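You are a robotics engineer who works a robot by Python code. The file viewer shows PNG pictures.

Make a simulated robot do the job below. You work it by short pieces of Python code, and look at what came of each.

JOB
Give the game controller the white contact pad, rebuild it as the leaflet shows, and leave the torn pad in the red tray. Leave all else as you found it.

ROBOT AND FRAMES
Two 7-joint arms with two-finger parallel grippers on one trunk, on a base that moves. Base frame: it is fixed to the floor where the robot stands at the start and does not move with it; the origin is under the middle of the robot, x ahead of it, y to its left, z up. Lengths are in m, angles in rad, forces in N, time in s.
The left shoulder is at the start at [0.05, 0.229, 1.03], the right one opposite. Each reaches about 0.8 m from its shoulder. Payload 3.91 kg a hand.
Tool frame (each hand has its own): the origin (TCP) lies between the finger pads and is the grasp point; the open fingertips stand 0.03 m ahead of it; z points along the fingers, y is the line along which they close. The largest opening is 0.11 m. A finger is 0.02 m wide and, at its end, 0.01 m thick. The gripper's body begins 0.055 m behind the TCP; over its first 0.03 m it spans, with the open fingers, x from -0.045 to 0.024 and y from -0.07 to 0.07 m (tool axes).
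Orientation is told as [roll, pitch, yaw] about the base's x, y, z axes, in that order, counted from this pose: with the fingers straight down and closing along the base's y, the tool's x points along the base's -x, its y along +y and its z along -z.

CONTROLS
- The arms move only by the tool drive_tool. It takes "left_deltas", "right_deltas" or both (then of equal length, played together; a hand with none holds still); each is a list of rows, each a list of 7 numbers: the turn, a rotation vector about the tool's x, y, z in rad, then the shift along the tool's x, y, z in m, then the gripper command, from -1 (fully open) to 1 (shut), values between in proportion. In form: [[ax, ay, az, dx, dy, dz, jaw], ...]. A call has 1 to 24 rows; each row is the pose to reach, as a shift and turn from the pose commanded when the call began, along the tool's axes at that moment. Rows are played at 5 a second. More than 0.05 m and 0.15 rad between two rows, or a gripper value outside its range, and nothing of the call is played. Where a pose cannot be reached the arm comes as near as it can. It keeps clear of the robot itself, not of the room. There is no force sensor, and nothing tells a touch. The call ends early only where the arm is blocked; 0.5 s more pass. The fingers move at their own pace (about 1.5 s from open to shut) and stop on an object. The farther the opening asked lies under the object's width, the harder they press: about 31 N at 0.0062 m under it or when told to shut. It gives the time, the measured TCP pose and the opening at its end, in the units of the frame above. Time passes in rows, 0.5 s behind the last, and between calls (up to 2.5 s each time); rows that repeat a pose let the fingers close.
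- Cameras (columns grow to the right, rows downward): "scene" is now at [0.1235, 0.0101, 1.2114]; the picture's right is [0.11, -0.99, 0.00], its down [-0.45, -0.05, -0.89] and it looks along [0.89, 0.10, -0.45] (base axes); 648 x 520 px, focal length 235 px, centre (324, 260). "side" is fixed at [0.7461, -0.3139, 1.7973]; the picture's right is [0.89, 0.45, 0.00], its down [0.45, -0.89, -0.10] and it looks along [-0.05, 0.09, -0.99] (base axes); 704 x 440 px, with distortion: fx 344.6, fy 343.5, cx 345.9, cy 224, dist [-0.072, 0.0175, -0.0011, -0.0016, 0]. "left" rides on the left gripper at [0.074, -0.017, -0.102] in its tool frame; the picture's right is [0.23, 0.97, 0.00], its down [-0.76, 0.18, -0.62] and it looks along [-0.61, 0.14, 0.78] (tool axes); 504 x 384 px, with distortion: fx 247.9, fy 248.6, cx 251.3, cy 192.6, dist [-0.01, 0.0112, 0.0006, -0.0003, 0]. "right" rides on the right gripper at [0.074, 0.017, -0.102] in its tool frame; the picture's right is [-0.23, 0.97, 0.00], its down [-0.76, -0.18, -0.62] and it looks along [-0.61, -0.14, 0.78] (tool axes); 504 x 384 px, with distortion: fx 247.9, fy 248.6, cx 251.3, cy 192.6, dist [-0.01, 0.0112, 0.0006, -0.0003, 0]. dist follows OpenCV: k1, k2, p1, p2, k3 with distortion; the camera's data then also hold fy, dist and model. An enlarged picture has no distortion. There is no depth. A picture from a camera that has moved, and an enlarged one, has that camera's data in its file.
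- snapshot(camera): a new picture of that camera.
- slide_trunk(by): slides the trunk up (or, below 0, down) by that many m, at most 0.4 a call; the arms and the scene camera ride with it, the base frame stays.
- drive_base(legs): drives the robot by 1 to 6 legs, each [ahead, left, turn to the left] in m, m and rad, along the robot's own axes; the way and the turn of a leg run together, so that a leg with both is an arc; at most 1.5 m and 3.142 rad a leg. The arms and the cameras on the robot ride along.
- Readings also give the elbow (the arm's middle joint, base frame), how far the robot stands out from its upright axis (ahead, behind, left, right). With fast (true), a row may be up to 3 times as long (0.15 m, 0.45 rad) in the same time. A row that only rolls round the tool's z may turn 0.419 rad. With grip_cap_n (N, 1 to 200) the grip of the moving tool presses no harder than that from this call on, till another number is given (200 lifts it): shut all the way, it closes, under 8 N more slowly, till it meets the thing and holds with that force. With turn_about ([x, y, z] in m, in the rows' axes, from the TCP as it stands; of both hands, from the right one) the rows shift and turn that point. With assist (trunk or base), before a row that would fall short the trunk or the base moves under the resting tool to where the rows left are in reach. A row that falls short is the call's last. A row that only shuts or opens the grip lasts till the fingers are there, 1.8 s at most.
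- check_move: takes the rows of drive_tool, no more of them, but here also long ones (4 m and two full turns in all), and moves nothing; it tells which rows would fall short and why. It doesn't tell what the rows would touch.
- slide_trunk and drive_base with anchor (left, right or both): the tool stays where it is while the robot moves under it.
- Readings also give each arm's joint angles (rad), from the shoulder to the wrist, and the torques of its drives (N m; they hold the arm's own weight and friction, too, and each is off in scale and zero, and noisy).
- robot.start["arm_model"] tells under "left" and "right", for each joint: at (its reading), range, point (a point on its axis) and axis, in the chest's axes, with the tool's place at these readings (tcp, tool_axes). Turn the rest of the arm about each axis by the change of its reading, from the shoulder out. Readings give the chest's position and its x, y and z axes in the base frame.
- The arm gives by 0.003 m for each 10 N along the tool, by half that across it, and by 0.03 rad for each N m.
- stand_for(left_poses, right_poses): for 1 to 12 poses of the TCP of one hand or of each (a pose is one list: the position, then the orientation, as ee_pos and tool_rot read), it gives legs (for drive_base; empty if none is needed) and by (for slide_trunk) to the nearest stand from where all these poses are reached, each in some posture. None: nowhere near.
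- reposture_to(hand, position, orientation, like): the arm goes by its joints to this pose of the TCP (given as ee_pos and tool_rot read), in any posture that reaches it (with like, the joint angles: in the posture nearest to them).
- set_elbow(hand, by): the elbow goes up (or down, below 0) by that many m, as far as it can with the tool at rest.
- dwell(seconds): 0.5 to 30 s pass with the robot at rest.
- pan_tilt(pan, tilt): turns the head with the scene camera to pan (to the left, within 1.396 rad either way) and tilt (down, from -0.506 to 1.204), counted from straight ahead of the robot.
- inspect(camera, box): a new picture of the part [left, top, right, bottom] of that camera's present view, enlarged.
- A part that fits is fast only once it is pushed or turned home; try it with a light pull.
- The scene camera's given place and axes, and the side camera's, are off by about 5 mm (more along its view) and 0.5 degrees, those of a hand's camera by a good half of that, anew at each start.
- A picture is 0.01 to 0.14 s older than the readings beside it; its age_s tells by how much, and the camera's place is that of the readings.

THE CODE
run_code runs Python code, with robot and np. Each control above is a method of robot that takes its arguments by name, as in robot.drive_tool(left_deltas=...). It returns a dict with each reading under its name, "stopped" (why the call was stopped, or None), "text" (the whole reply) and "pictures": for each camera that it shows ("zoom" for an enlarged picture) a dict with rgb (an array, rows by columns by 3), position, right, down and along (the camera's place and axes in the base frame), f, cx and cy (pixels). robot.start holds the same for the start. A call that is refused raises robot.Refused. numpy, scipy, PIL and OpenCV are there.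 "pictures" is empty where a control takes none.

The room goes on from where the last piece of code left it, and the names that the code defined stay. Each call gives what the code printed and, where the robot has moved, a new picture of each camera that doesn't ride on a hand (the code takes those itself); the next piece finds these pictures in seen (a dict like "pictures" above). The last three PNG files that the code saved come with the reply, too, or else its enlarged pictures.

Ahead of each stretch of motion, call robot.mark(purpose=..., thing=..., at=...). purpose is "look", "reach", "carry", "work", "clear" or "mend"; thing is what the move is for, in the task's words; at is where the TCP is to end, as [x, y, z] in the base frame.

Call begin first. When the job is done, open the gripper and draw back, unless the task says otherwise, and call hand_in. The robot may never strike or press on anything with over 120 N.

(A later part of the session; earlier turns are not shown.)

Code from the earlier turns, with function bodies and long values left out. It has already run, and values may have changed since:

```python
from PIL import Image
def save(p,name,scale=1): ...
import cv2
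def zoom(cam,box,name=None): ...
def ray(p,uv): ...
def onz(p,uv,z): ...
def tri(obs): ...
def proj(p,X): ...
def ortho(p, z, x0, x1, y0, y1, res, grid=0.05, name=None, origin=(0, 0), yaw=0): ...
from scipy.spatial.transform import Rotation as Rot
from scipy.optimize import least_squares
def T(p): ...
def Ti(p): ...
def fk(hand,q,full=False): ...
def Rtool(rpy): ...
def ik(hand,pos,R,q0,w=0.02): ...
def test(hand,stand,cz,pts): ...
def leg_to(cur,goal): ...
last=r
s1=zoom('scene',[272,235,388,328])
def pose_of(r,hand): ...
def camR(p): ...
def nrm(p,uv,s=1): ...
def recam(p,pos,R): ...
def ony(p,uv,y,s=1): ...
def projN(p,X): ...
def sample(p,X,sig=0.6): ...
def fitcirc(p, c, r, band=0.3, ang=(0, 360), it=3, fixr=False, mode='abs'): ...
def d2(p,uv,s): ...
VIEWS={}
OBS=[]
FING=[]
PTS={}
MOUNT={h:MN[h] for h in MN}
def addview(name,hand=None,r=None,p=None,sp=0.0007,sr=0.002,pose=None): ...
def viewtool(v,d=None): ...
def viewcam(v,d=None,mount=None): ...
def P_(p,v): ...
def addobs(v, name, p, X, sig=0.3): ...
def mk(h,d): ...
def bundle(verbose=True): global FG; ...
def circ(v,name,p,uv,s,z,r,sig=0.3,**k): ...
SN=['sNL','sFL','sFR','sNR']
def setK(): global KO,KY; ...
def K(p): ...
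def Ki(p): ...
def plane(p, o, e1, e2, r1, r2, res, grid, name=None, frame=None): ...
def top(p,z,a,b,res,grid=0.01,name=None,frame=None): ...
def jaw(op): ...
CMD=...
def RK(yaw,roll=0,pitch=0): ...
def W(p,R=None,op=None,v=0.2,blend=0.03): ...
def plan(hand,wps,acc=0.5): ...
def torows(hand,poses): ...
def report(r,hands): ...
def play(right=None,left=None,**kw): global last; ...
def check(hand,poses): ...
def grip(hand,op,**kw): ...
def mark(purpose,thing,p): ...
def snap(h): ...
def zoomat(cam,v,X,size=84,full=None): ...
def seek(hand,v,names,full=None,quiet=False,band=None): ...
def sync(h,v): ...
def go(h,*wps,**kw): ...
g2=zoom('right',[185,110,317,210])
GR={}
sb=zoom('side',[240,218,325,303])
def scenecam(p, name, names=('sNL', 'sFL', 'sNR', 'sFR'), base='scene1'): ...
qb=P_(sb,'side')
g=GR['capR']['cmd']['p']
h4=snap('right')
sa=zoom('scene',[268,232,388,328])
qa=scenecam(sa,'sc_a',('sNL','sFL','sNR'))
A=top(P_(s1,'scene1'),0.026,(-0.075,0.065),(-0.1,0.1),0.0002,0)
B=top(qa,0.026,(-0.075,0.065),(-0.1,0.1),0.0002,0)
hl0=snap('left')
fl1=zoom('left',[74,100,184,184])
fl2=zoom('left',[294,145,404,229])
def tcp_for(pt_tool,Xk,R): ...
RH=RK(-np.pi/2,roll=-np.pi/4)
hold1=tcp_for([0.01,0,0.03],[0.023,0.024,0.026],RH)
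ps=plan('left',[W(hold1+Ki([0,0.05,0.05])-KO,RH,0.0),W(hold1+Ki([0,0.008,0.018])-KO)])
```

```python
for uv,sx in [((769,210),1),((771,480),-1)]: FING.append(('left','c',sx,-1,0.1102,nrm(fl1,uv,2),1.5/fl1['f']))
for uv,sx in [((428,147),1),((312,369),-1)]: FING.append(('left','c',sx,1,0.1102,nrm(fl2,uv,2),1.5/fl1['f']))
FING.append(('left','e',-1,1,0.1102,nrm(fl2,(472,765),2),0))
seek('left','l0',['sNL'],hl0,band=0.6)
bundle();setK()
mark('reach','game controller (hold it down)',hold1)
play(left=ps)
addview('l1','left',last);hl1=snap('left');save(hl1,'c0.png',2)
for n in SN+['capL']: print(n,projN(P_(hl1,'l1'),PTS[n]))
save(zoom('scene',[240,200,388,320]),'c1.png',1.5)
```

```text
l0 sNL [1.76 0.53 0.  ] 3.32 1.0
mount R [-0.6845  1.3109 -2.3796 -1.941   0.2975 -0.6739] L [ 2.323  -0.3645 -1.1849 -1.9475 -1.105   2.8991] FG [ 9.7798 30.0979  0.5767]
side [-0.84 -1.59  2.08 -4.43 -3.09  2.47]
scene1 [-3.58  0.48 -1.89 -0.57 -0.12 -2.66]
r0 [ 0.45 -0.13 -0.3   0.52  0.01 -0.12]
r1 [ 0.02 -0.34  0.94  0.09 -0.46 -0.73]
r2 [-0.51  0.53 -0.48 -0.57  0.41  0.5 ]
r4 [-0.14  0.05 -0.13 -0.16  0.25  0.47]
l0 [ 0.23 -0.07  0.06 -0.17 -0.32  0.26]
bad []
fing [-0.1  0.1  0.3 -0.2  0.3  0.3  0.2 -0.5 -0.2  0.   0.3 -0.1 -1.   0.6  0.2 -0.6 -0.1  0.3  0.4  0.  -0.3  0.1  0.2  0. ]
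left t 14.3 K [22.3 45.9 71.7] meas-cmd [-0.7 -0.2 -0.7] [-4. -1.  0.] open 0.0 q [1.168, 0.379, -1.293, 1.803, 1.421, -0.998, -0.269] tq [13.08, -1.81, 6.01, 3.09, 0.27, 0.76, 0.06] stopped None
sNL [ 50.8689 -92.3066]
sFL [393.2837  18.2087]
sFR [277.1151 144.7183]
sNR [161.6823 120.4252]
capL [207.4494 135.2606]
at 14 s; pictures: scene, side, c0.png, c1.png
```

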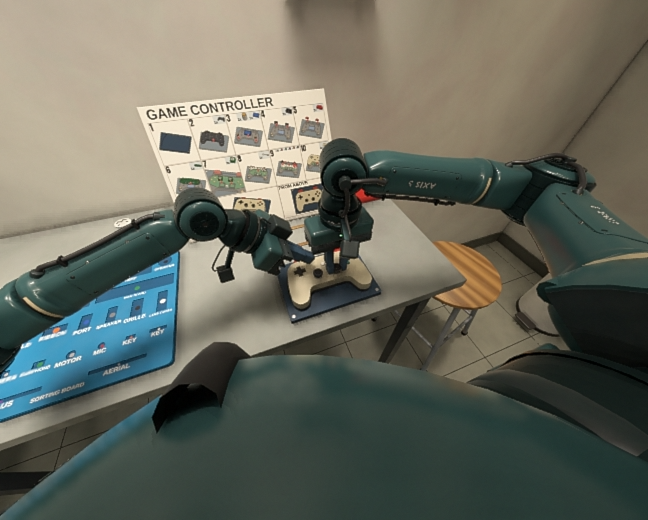

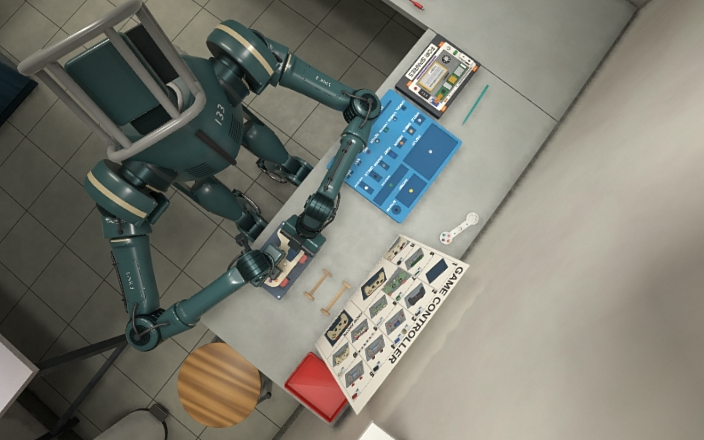

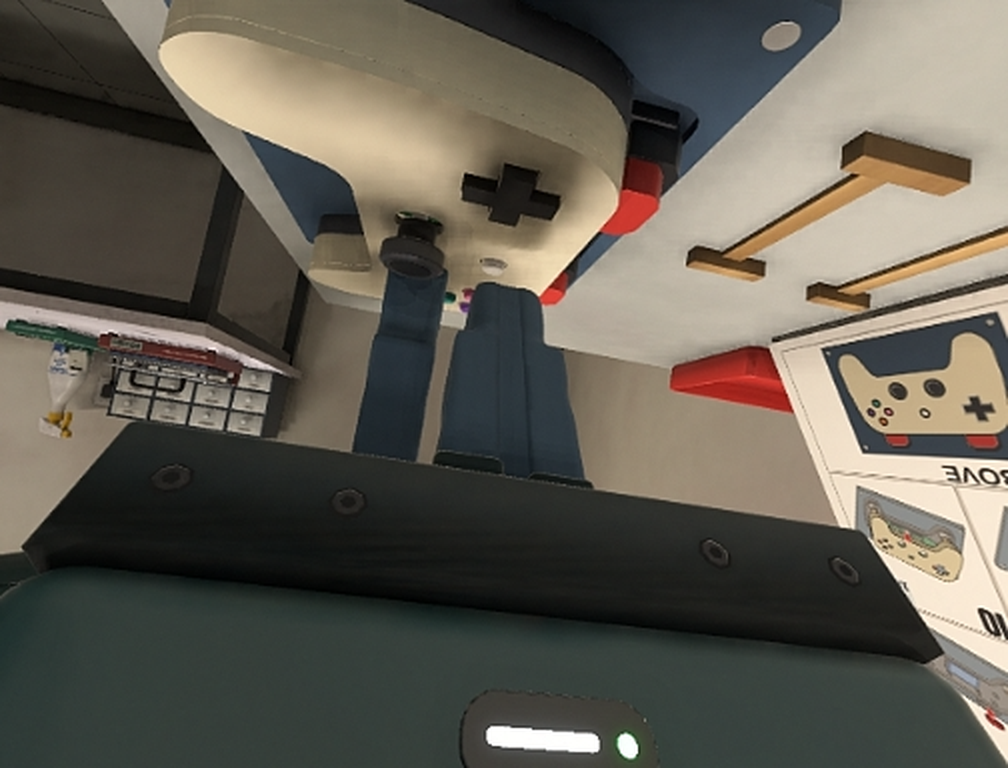

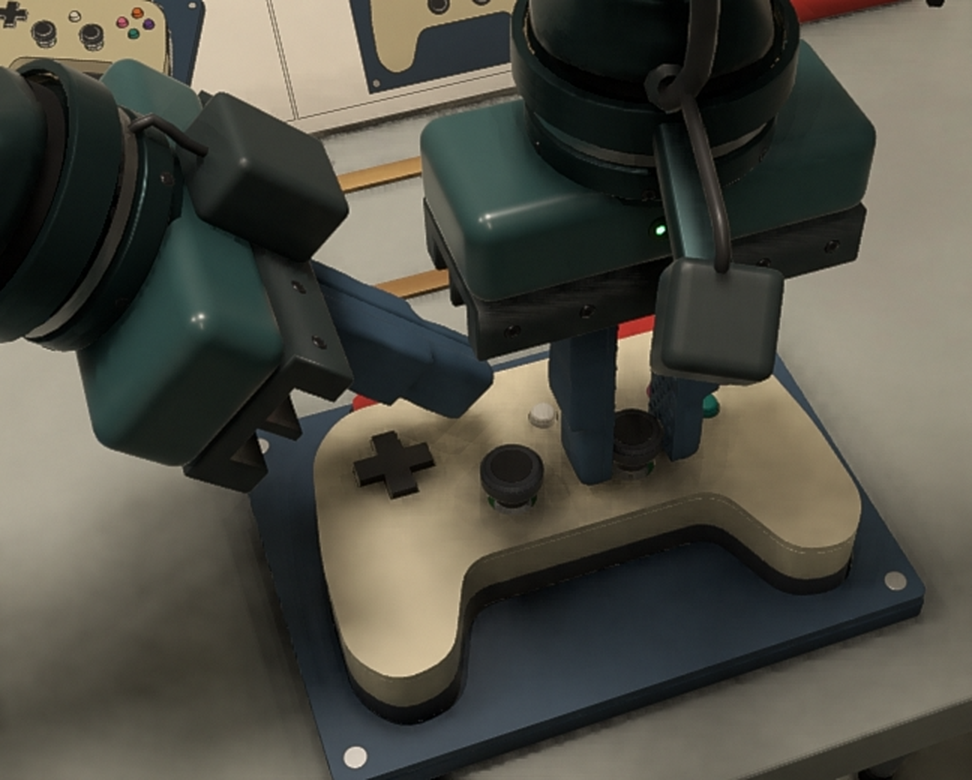

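```python
seek('left','l1',['sFL'],hl1,band=0.6)
k1=zoom('left',[170,85,280,169]);save(k1,'c0.png',2)
k2=zoom('left',[270,30,380,114]);save(k2,'c1.png',2)
bundle();setK();print('left tool',K(viewtool('l1')[0])*1000,K(CMD['left']['p'])*1000)
plane(P_(k1,'l1'),[0,0.020,0],[1,0,0],[0,0,1],(-0.03,0.02),(0.015,0.05),0.00006,0.005,'c2.png');
```

```text
l1 sFL [-0.99 -0.42  0.  ] 3.5 1.0
mount R [-0.7107  1.3136 -2.5536 -1.9151  1.0346 -0.8333] L [ 2.3045 -0.1518 -1.4029 -0.9174 -0.3462  3.6845] FG [ 9.7876 30.0884  0.617 ]
side [-0.92 -1.67  0.78 -4.41 -2.55  2.73]
scene1 [-3.29  0.26 -2.01 -0.66  0.55 -2.44]
r0 [ 0.39 -0.12 -0.43  0.52 -0.   -0.06]
r1 [-0.09 -0.34  0.91  0.05 -0.35 -0.66]
r2 [-0.65  0.54 -0.49 -0.62  0.51  0.57]
r4 [-0.28  0.05 -0.14 -0.19  0.35  0.54]
l0 [ 0.23 -0.12  0.08 -0.26 -0.32  0.29]
l1 [ 0.42  0.02  0.16  0.06 -0.3  -0.11]
bad []
fing [-0.1  0.   0.3 -0.2  0.3  0.4  0.2 -0.4 -0.3  0.   0.3 -0.1 -0.8  0.6  0.1 -0.6 -0.1  0.4  0.3 -0.1 -0.3  0.1  0.2  0. ]
left tool [23.0742 46.038  71.4803] [23.3498 46.1449 72.0459]
at 14 s; pictures: c0.png, c1.png, c2.png
```

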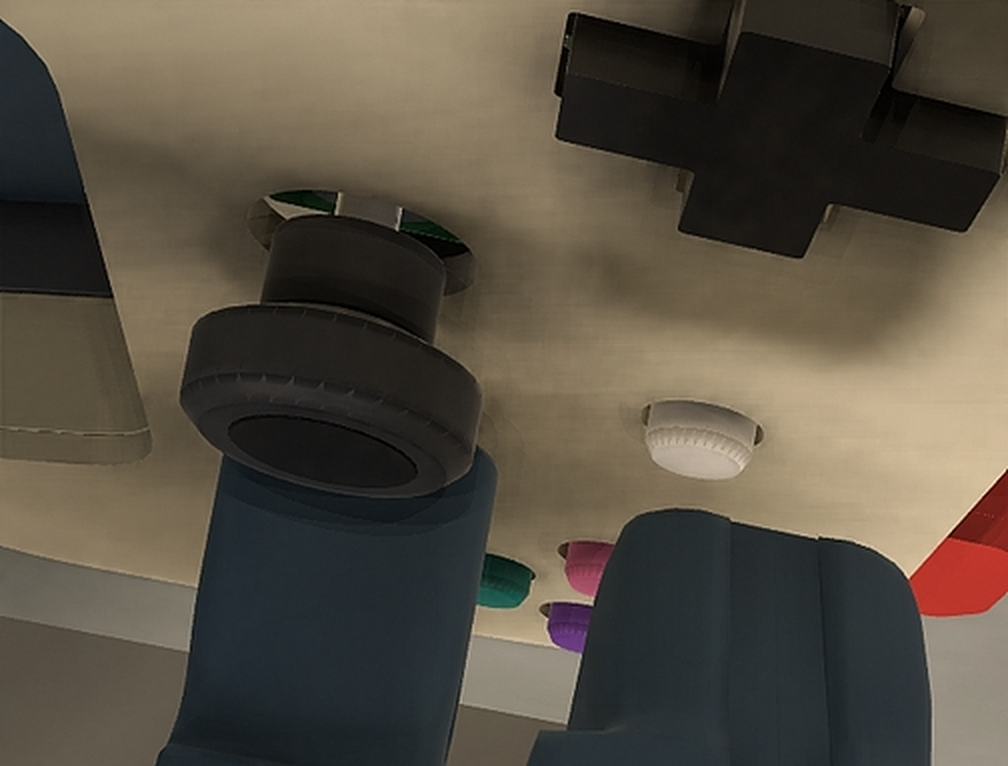

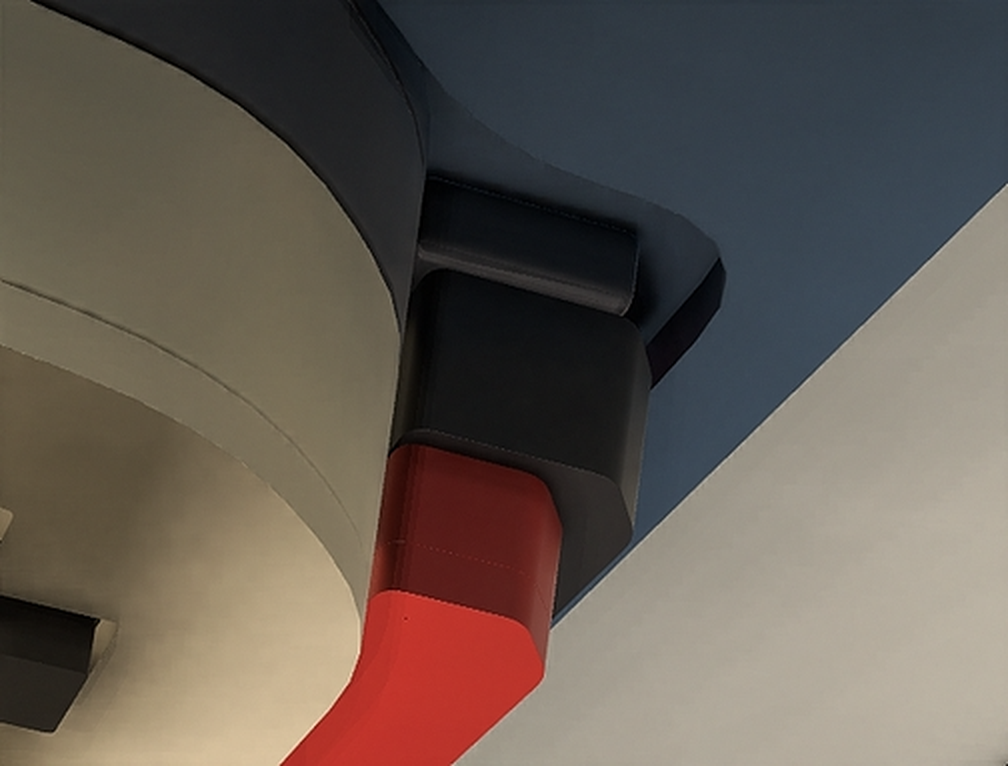

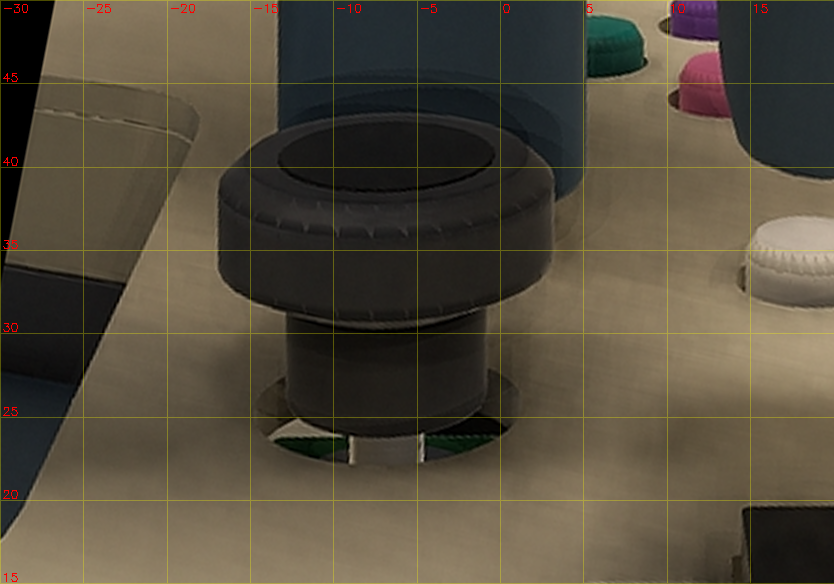

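```python
sync('left','l1')
hold1=tcp_for([0.01,0,0.03],[0.023,0.024,0.0228],RH)
mark('work','game controller (hold it down)',hold1)
go('left',W(hold1+[0,0,0.006],v=0.06,blend=0.004),W(hold1,v=0.025))
g=CMD['right']['p'].copy()
mark('work','right stick cap',g+[0,0,0.016])
go('right',W(g+[0,0,0.016],v=0.025))
report(last,['left'])
save(zoom('left',[140,90,280,197]),'c0.png',2)
save(zoom('scene',[268,222,388,318]),'c1.png',1.5)
```

```text
sync [-0.28 -0.11 -0.57] [-3.9 -1.7 -0. ]
left t 15.3 K [24.1 37.4 53.2] meas-cmd [ 1.1 -0.8  2.1] [-9.  1. -2.] open 0.0 q [1.145, 0.358, -1.33, 1.77, 1.396, -0.953, -0.286] tq [11.88, 0.28, 4.19, 2.54, 0.09, -0.04, 0.07] stopped None
right t 16.4 K [ -4.2 -20.1  76.5] meas-cmd [ 1.6 -0.4  0.1] [ 2.  2. -2.] open 0.0187 q [1.346, 0.792, -1.319, 2.094, -1.662, 1.726, -1.869] tq [9.44, -0.33, 5.21, 0.87, -0.06, -0.02, -0.25] stopped None
left t 16.4 K [24.2 37.3 53.2] meas-cmd [ 1.2 -0.9  2.1] [-8. -1. -1.] open 0.0 q [1.145, 0.358, -1.33, 1.77, 1.396, -0.953, -0.286] tq [11.68, -0.39, 4.21, 2.28, 0.08, 0.07, 0.1] stopped None
at 16 s; pictures: scene, side, c0.png, c1.png
```

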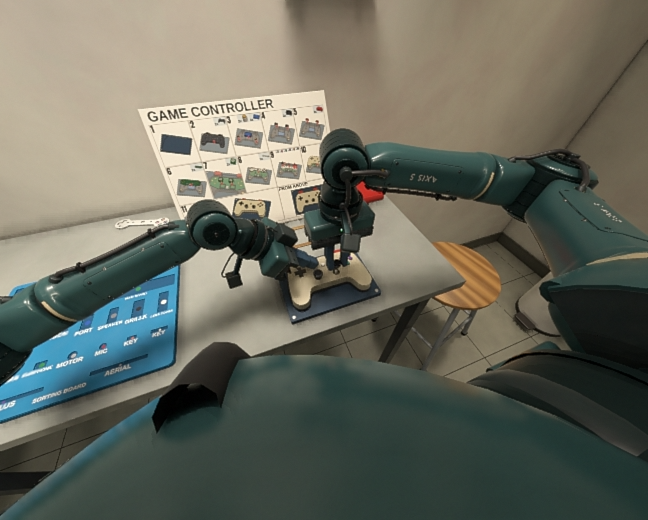

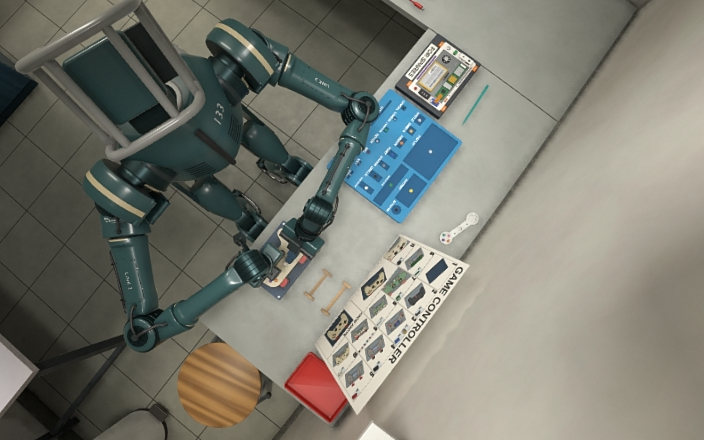

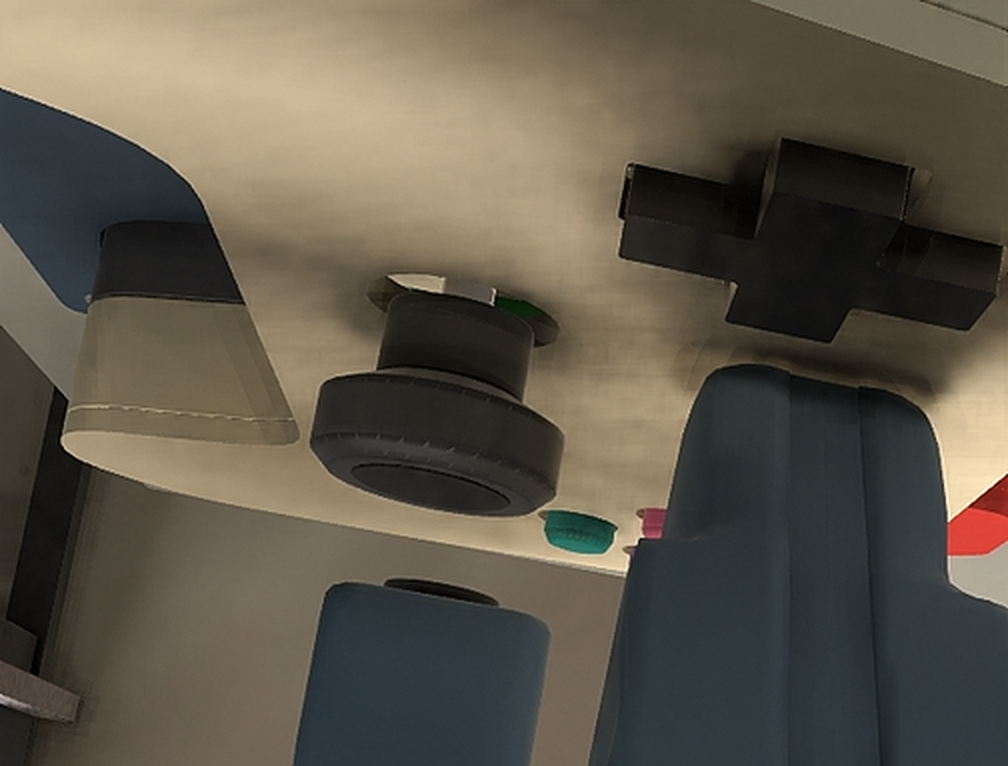

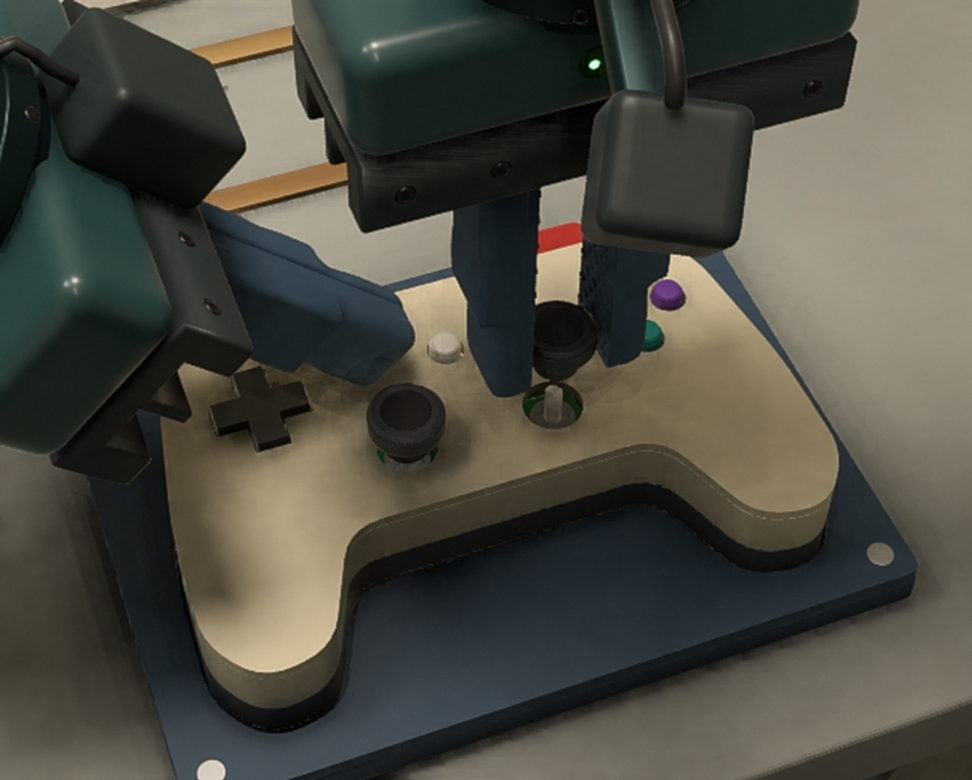

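```python
def tooldisc(hand,zt,r,guess=(0,0),box=(200,110,300,186),band=0.15):
    # circle seen in the hand's own frame at tool depth zt
    z=zoom(hand,list(box));q=recam(z,*MOUNT[hand]);return fitcirc(q,[guess[0],guess[1],zt],r,band=band),z
print('at grip',fitcirc(recam(g2,*MOUNT['right']),[0.001,0,0.0195],0.0065,band=0.15))
print('now',tooldisc('right',0.0195,0.0065,(0.001,0))[0])
addview('r5','right',last);seek('right','r5',['sNR','sFL'])
def locate(v):
    V=VIEWS[v];ob=[o for o in OBS if o[0]==v]
    def f(d):
        pos,R=viewcam(v,d);o=[d[:3]/V['sp'],d[3:]/V['sr']]
        for _,n,xy,s in ob: c=R.T@(PTS[n]-pos);o.append((c[:2]/c[2]-xy)/s)
        return np.concatenate(o)
    s=least_squares(f,np.zeros(6),x_scale=1e-3,loss='soft_l1',f_scale=2.5);V['d']=s.x;p,R=viewtool(v)
    print(v,'tool K',np.round(K(p)*1000,2),'vs cmd',np.round((K(p)-K(CMD[V['hand']]['p']))*1000,2),'rot',np.round(Rot.from_matrix(R@CMD[V['hand']]['R'].T).as_rotvec()*1000,1),'maxres',np.round(np.abs(s.fun[6:]).max(),1) if ob else None)
    return p,R
locate('r5');sync('right','r5')
TZ=-0.0125
PARK={'capR':[-0.055,-0.185],'capL':[-0.055,-0.135]}
pr=Ki([*PARK['capR'],TZ+0.0340])
hold2=tcp_for([0.01,0,0.03],[-0.031,0.058,0.0260],RH)
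c=K(CMD['right']['p'])
pR=plan('right',[W(Ki([c[0],c[1]-0.004,0.092]),v=0.1,blend=0.01),W(Ki([*PARK['capR'],0.085]),blend=0.04),W(pr+[0,0,0.006],v=0.12,blend=0),W(pr,v=0.02)])
cl=CMD['left']['p']
pL=plan('left',[W(cl+Ki([0,0.004,0.012])-KO,v=0.08,blend=0.008),W(cl+Ki([0,0.03,0.024])-KO,blend=0.012),W(hold2+[0,0,0.02],blend=0.012),W(hold2+[0,0,0.002],v=0.05)])
print(len(pR),len(pL))
mark('carry','right stick cap',pr)
play(right=pR,left=pL)
save(zoom('right',[185,90,317,190]),'c0.png',2)
save(zoom('scene',[340,215,448,301]),'c1.png',1.5)
```

```text
at grip (array([ 0.001 , -0.    ,  0.0195]), np.float64(0.00649586385303594), 2.8169629793821024e-05, 0.9444444444444444)
now (array([ 0.001 , -0.    ,  0.0195]), np.float64(0.006485531015731005), 1.732873543756246e-05, 0.9666666666666667)
r5 sNR [0.92 0.04 0.  ] 3.38 1.0
r5 sFL [ 0.43 -0.89  0.  ] 3.39 0.61
r5 tool K [ -5.22 -19.71  77.36] vs cmd [0.62 0.01 0.96] rot [ 2.9  1.9 -1.7] maxres 0.2
sync [0.62 0.01 0.96] [ 2.9  1.9 -1.7]
10 6
right t 18.7 K [ -55.9 -184.7   19.4] meas-cmd [-0.9  0.3 -2.1] [ 3.  3. -0.] open 0.0187 q [1.126, 1.396, -1.311, 2.232, -1.738, 1.477, -2.311] tq [5.61, 3.12, 4.82, 1.73, -0.08, -0.09, -0.15] stopped None
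left t 18.7 K [-31.5  72.6  56.6] meas-cmd [-0.5  0.5  0.3] [-3. -1.  1.] open 0.0 q [1.101, 0.504, -1.335, 2.042, 1.297, -0.965, -0.133] tq [12.04, -1.17, 5.55, 3.41, 0.23, 0.7, 0.09] stopped None
at 19 s; pictures: scene, side, c0.png, c1.png
```

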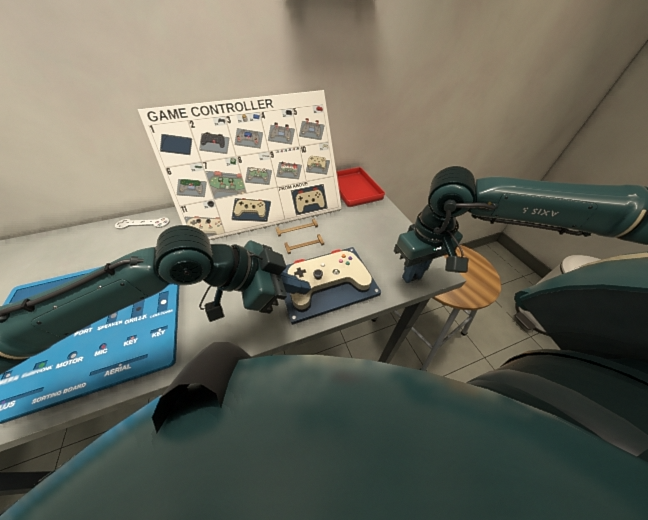

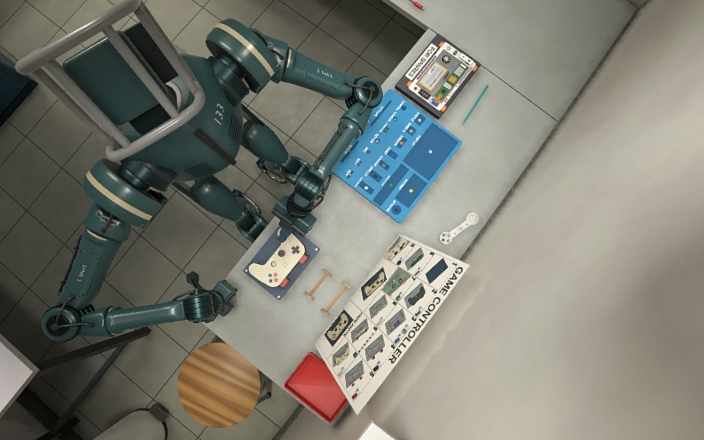

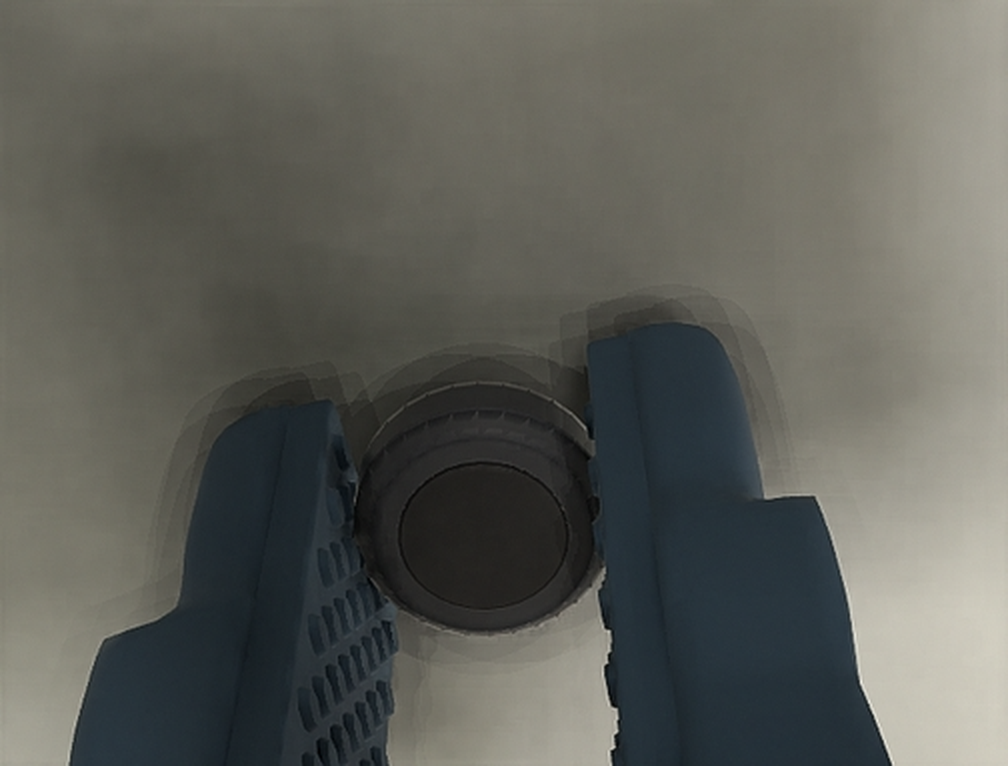

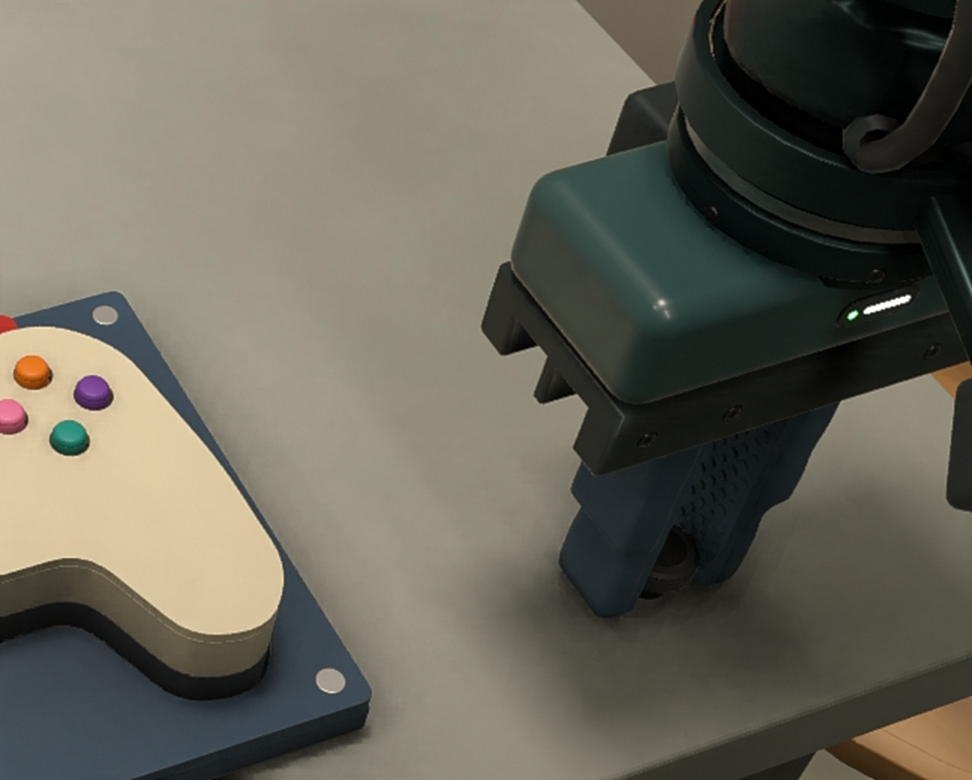

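```python
addview('r6','right',last);h6=snap('right');save(h6,'c0.png',2);seek('right','r6',['sNR','sFR'],h6,band=0.5);locate('r6')
print(tooldisc('right',0.0195,0.0065,(0.001,0))[0])
def fkpose(r,hand):
    p,A=fk(hand,r[hand+'_joint angles']);C=np.array(r['chest axes']).T;return np.array(r['chest position'])+C@p,C@A
print(K(fkpose(last,'right')[0])*1000)
```

```text
r6 sNR [-1.3  -0.17  0.  ] 3.31 1.0
r6 sFR [ 1.9  -0.94  0.  ] 3.21 0.48
  rejected sFR
r6 tool K [ -54.93 -184.82   19.81] vs cmd [ 0.07  0.18 -1.69] rot [ 2.8  2.4 -1.1] maxres 0.1
(array([ 0.001 , -0.    ,  0.0195]), np.float64(0.006494385621182134), 1.2709464729541813e-05, 1.0)
[ -55.4168 -184.6983   19.9786]
at 19 s; pictures: c0.png
```

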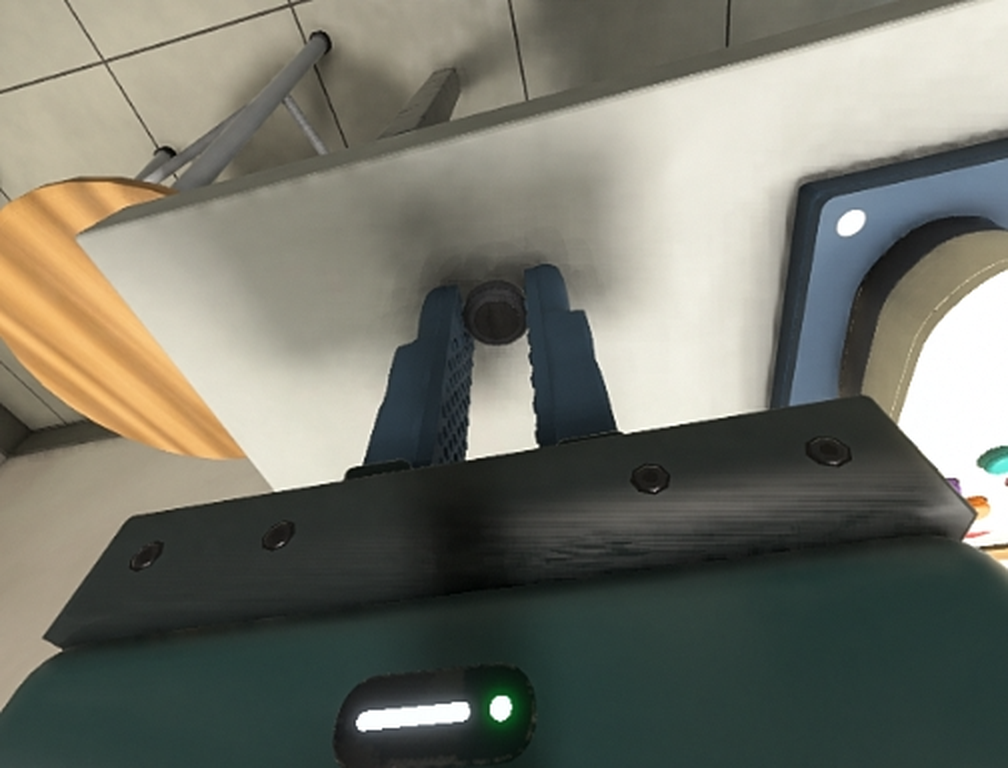

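```python
CMD['right']['p']=CMD['right']['p']-[0,0,0.001]
PZ={'capR':dict(CMD['right'])}
c=CMD['right'];mark('clear','right stick cap',c['p']+[0,0,0.06])
grip('right',0.028)
mark('reach','left stick cap',Ki([-0.006,0.020,0.0607]))
go('right',W(c['p']+[0,0,0.02],v=0.08,blend=0),W(Ki([-0.055,-0.18,0.092]),blend=0.03),W(Ki([-0.006,0.015,0.092]),blend=0.012),W(Ki([-0.006,0.020,0.078]),v=0.08))
addview('r7','right',last);h7=snap('right');seek('right','r7',['sNR','sFR','capL'],h7);locate('r7')
save(zoom('right',[160,100,317,220]),'c0.png',2)
save(zoom('scene',[260,200,448,340]),'c1.png',1.5)
```

```text
right t 19.3 K [ -55.8 -184.7   19.5] meas-cmd [-0.8  0.3 -1. ] [ 2.  2. -2.] open 0.0276 q [1.126, 1.396, -1.311, 2.232, -1.738, 1.477, -2.311] tq [5.38, 3.21, 4.58, 1.48, -0.02, -0.1, -0.17] stopped None
right t 21.8 K [-6.2 20.8 78.3] meas-cmd [-0.2  0.8  0.3] [ 2.  3. -2.] open 0.0276 q [1.374, 0.658, -1.332, 2.054, -1.653, 1.745, -1.773] tq [9.88, 0.79, 5.31, 1.53, -0.16, -0.27, -0.21] stopped None
r7 sNR [-0.15 -0.1   0.  ] 3.49 1.0
r7 sFR [-0.31  0.01  0.  ] 3.4 0.99
r7 capL [-0.28  0.07  0.  ] 6.47 1.0
r7 tool K [-6.11 20.69 78.55] vs cmd [-0.11  0.69  0.55] rot [ 3.1  1.5 -2.5] maxres 0.5
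at 22 s; pictures: scene, side, c0.png, c1.png
```

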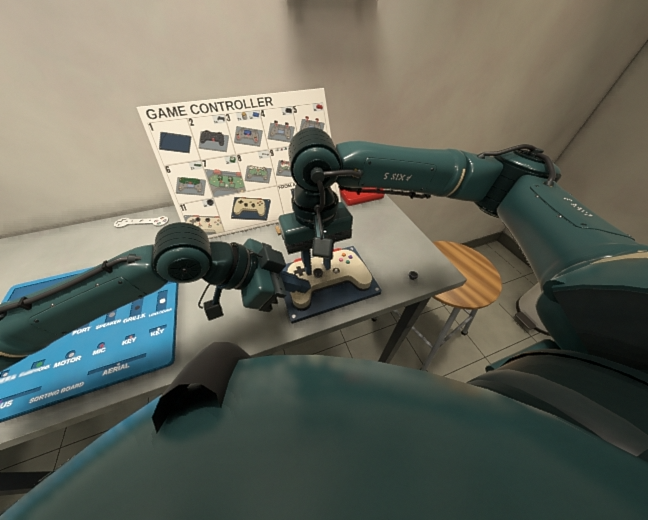

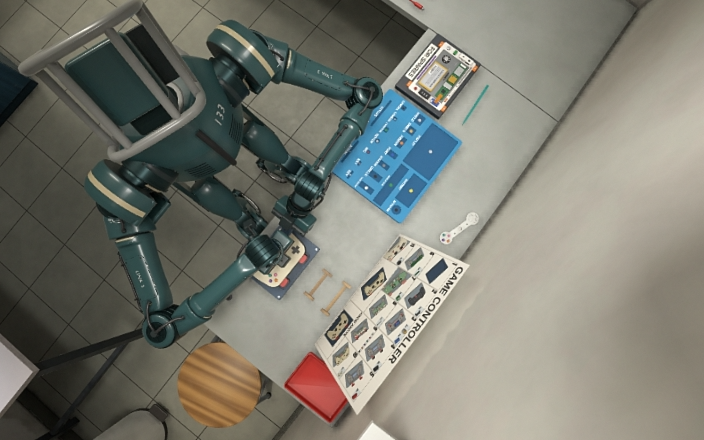

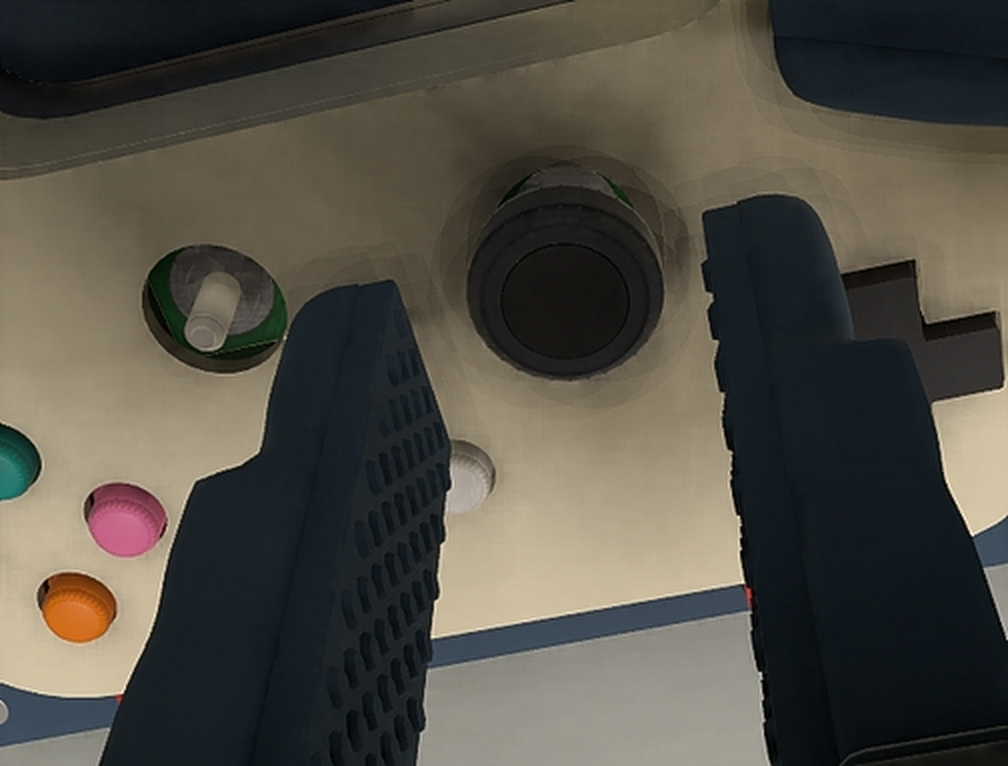

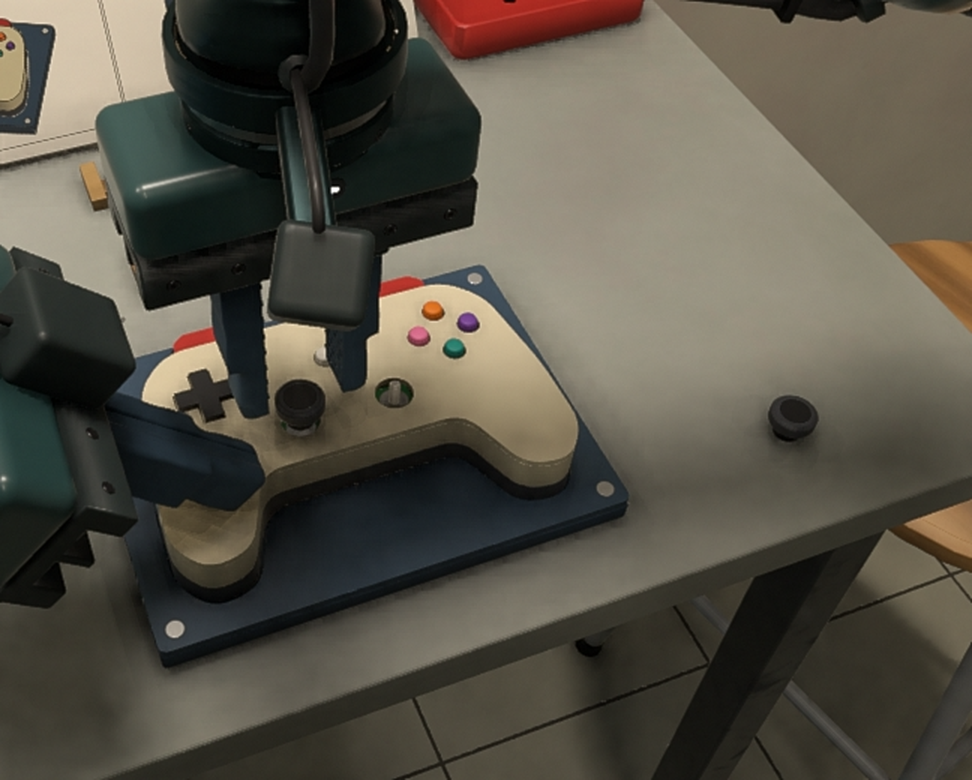

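```python
sync('right','r7')
CMD['right']['R']=Rot.from_rotvec([0.0025,0.002,-0.0015]).as_matrix()@CMD['right']['R']
play(right=plan('right',[W(Ki([-0.006,0.020,0.0607]),RK(0),v=0.05)]),left=plan('left',[W(hold2-[0,0,0.0042],v=0.02)]))
grip('right',0.0)
print('in hand',tooldisc('right',0.0195,0.0065,(0.0,0))[0])
g=CMD['right']['p'].copy()
mark('work','left stick cap',g+[0,0,0.016])
go('right',W(g+[0,0,0.016],v=0.025))
print('in hand',tooldisc('right',0.0195,0.0065,(0.0,0))[0])
save(zoom('left',[190,90,350,212]),'c0.png',2)
save(zoom('scene',[268,222,388,318]),'c1.png',1.5)
```

```text
sync [-0.11  0.69  0.55] [ 3.1  1.5 -2.5]
right t 22.8 K [-6.5 19.3 60.8] meas-cmd [-0.5 -0.7  0.1] [ 2.  2. -2.] open 0.0276 q [1.339, 0.665, -1.356, 2.054, -1.698, 1.716, -1.784] tq [9.87, 0.64, 5.28, 1.85, -0.16, -0.13, -0.15] stopped None
left t 22.8 K [-30.4  72.2  54.9] meas-cmd [0.6 0.1 4.8] [-9. -0.  1.] open 0.0 q [1.103, 0.503, -1.332, 2.039, 1.302, -0.963, -0.138] tq [10.13, -0.44, 2.58, 1.76, 0.14, -0.37, 0.07] stopped None
right t 24.1 K [-5.5 19.9 60.2] meas-cmd [ 0.5 -0.1 -0.5] [-1. -3.  2.] open 0.019 q [1.34, 0.665, -1.358, 2.054, -1.702, 1.716, -1.782] tq [10.58, 0.42, 4.81, 1.58, -0.13, -0.08, -0.2] stopped None
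in hand (array([ 0.0003, -0.    ,  0.0195]), np.float64(0.006473996862666504), 2.7465639680039795e-05, 0.9666666666666667)
right t 25.2 K [-7.3 18.9 76.6] meas-cmd [-1.3 -1.1 -0.1] [-1. -4.  2.] open 0.019 q [1.368, 0.665, -1.333, 2.061, -1.663, 1.742, -1.775] tq [10.05, 0.74, 5.0, 1.52, 0.01, -0.08, -0.13] stopped None
in hand (array([ 0.0003, -0.    ,  0.0195]), np.float64(0.006474215929794614), 2.843724431615246e-05, 0.9888888888888889)
at 25 s; pictures: scene, side, c0.png, c1.png
```

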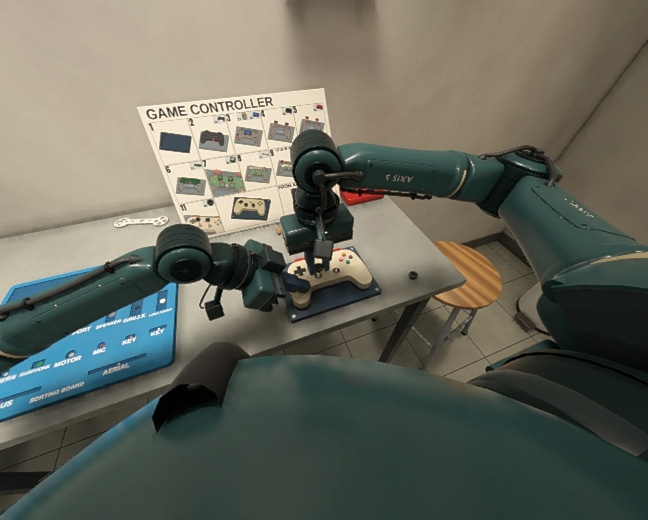

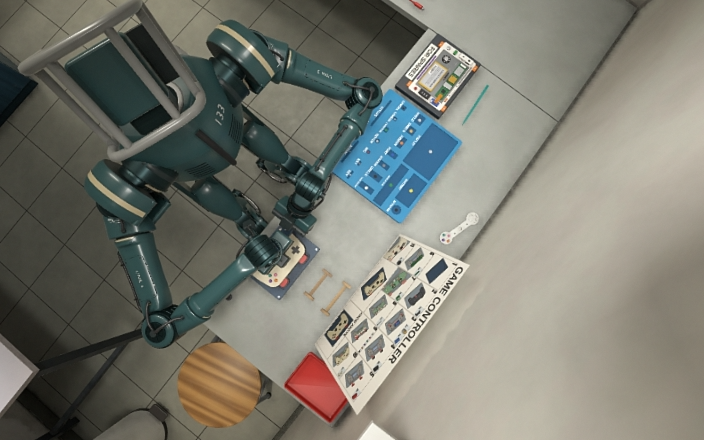

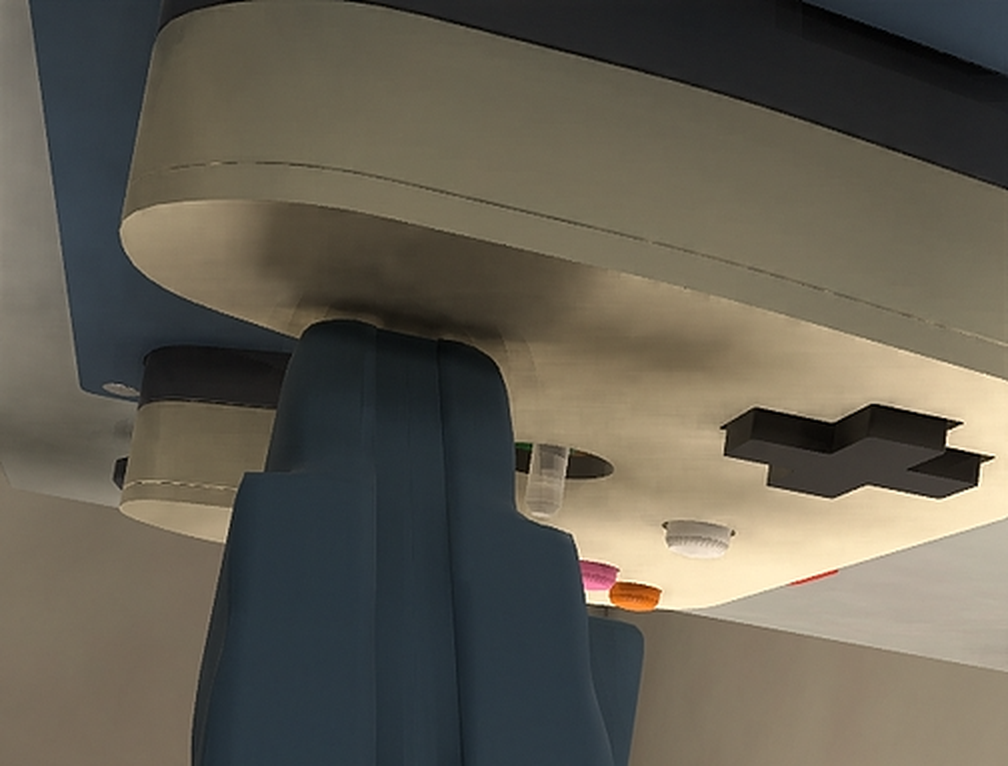

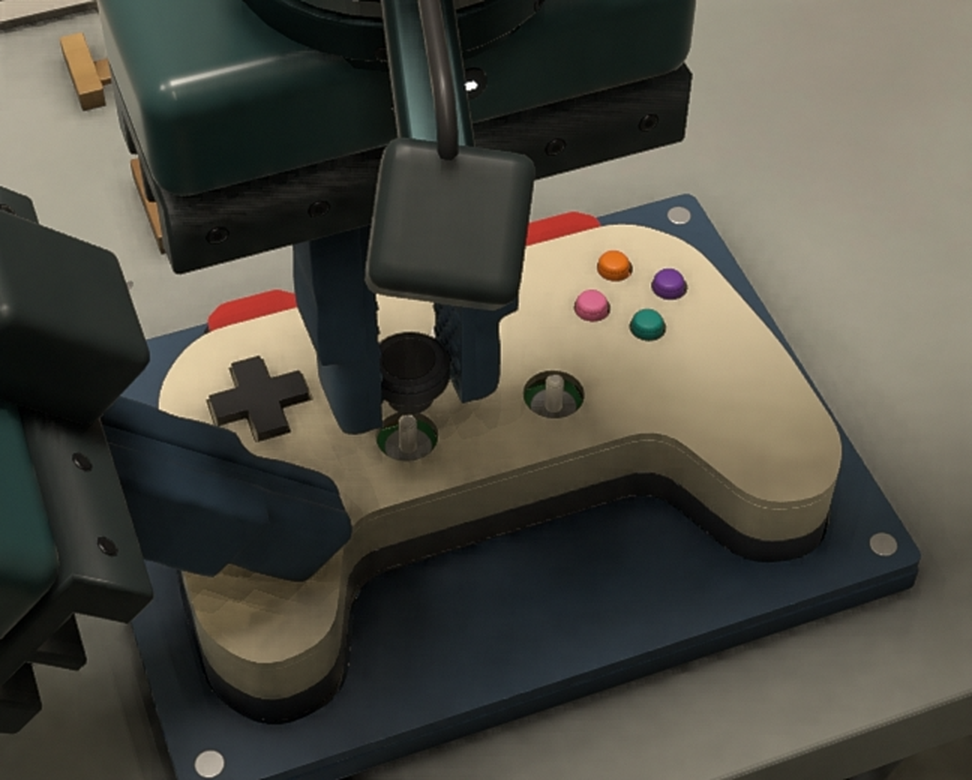

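```python
pr=Ki([*PARK['capL'],TZ+0.0331])
c=K(CMD['right']['p'])
pR=plan('right',[W(Ki([c[0],c[1]-0.004,0.09]),v=0.1,blend=0.01),W(Ki([*PARK['capL'],0.085]),blend=0.035),W(pr+[0,0,0.006],v=0.12,blend=0),W(pr,v=0.02)])
cl=CMD['left']['p'];RS=RK(-np.pi/2)
pL=plan('left',[W(cl+Ki([0,0.004,0.02])-KO,v=0.06,blend=0.012),W(Ki([0.005,0.04,0.095]),RK(-np.pi/2,roll=-0.2),0.07,blend=0.02),W(Ki([0.010,0.0,0.075]),RS,0.088,v=0.1)])
print(len(pR),len(pL))
mark('carry','left stick cap',pr)
play(right=pR,left=pL)
addview('l2','left',last);hl2=snap('left');save(hl2,'c0.png',2)
print('in hand',tooldisc('right',0.0195,0.0065,(0.0,0))[0])
save(zoom('scene',[260,200,448,340]),'c1.png',1.5)
```

```text
10 10
right t 27.6 K [ -54.4 -135.7   21.9] meas-cmd [ 0.6 -0.7  1.3] [-1. -3.  2.] open 0.019 q [1.154, 1.257, -1.319, 2.281, -1.765, 1.539, -2.133] tq [6.47, 2.65, 4.67, 2.09, -0.01, -0.05, -0.16] stopped None
left t 27.6 K [10.2  0.8 74.8] meas-cmd [ 0.2  0.8 -0.2] [ 4. -3.  2.] open 0.0883 q [1.515, -0.164, -1.51, 1.326, 1.497, -1.627, -0.082] tq [12.92, -0.23, 5.42, 1.52, 0.04, 0.06, 0.13] stopped None
in hand (array([ 0.0002, -0.    ,  0.0195]), np.float64(0.006474512175012982), 1.7188722410462192e-05, 0.9888888888888889)
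at 28 s; pictures: scene, side, c0.png, c1.png
```

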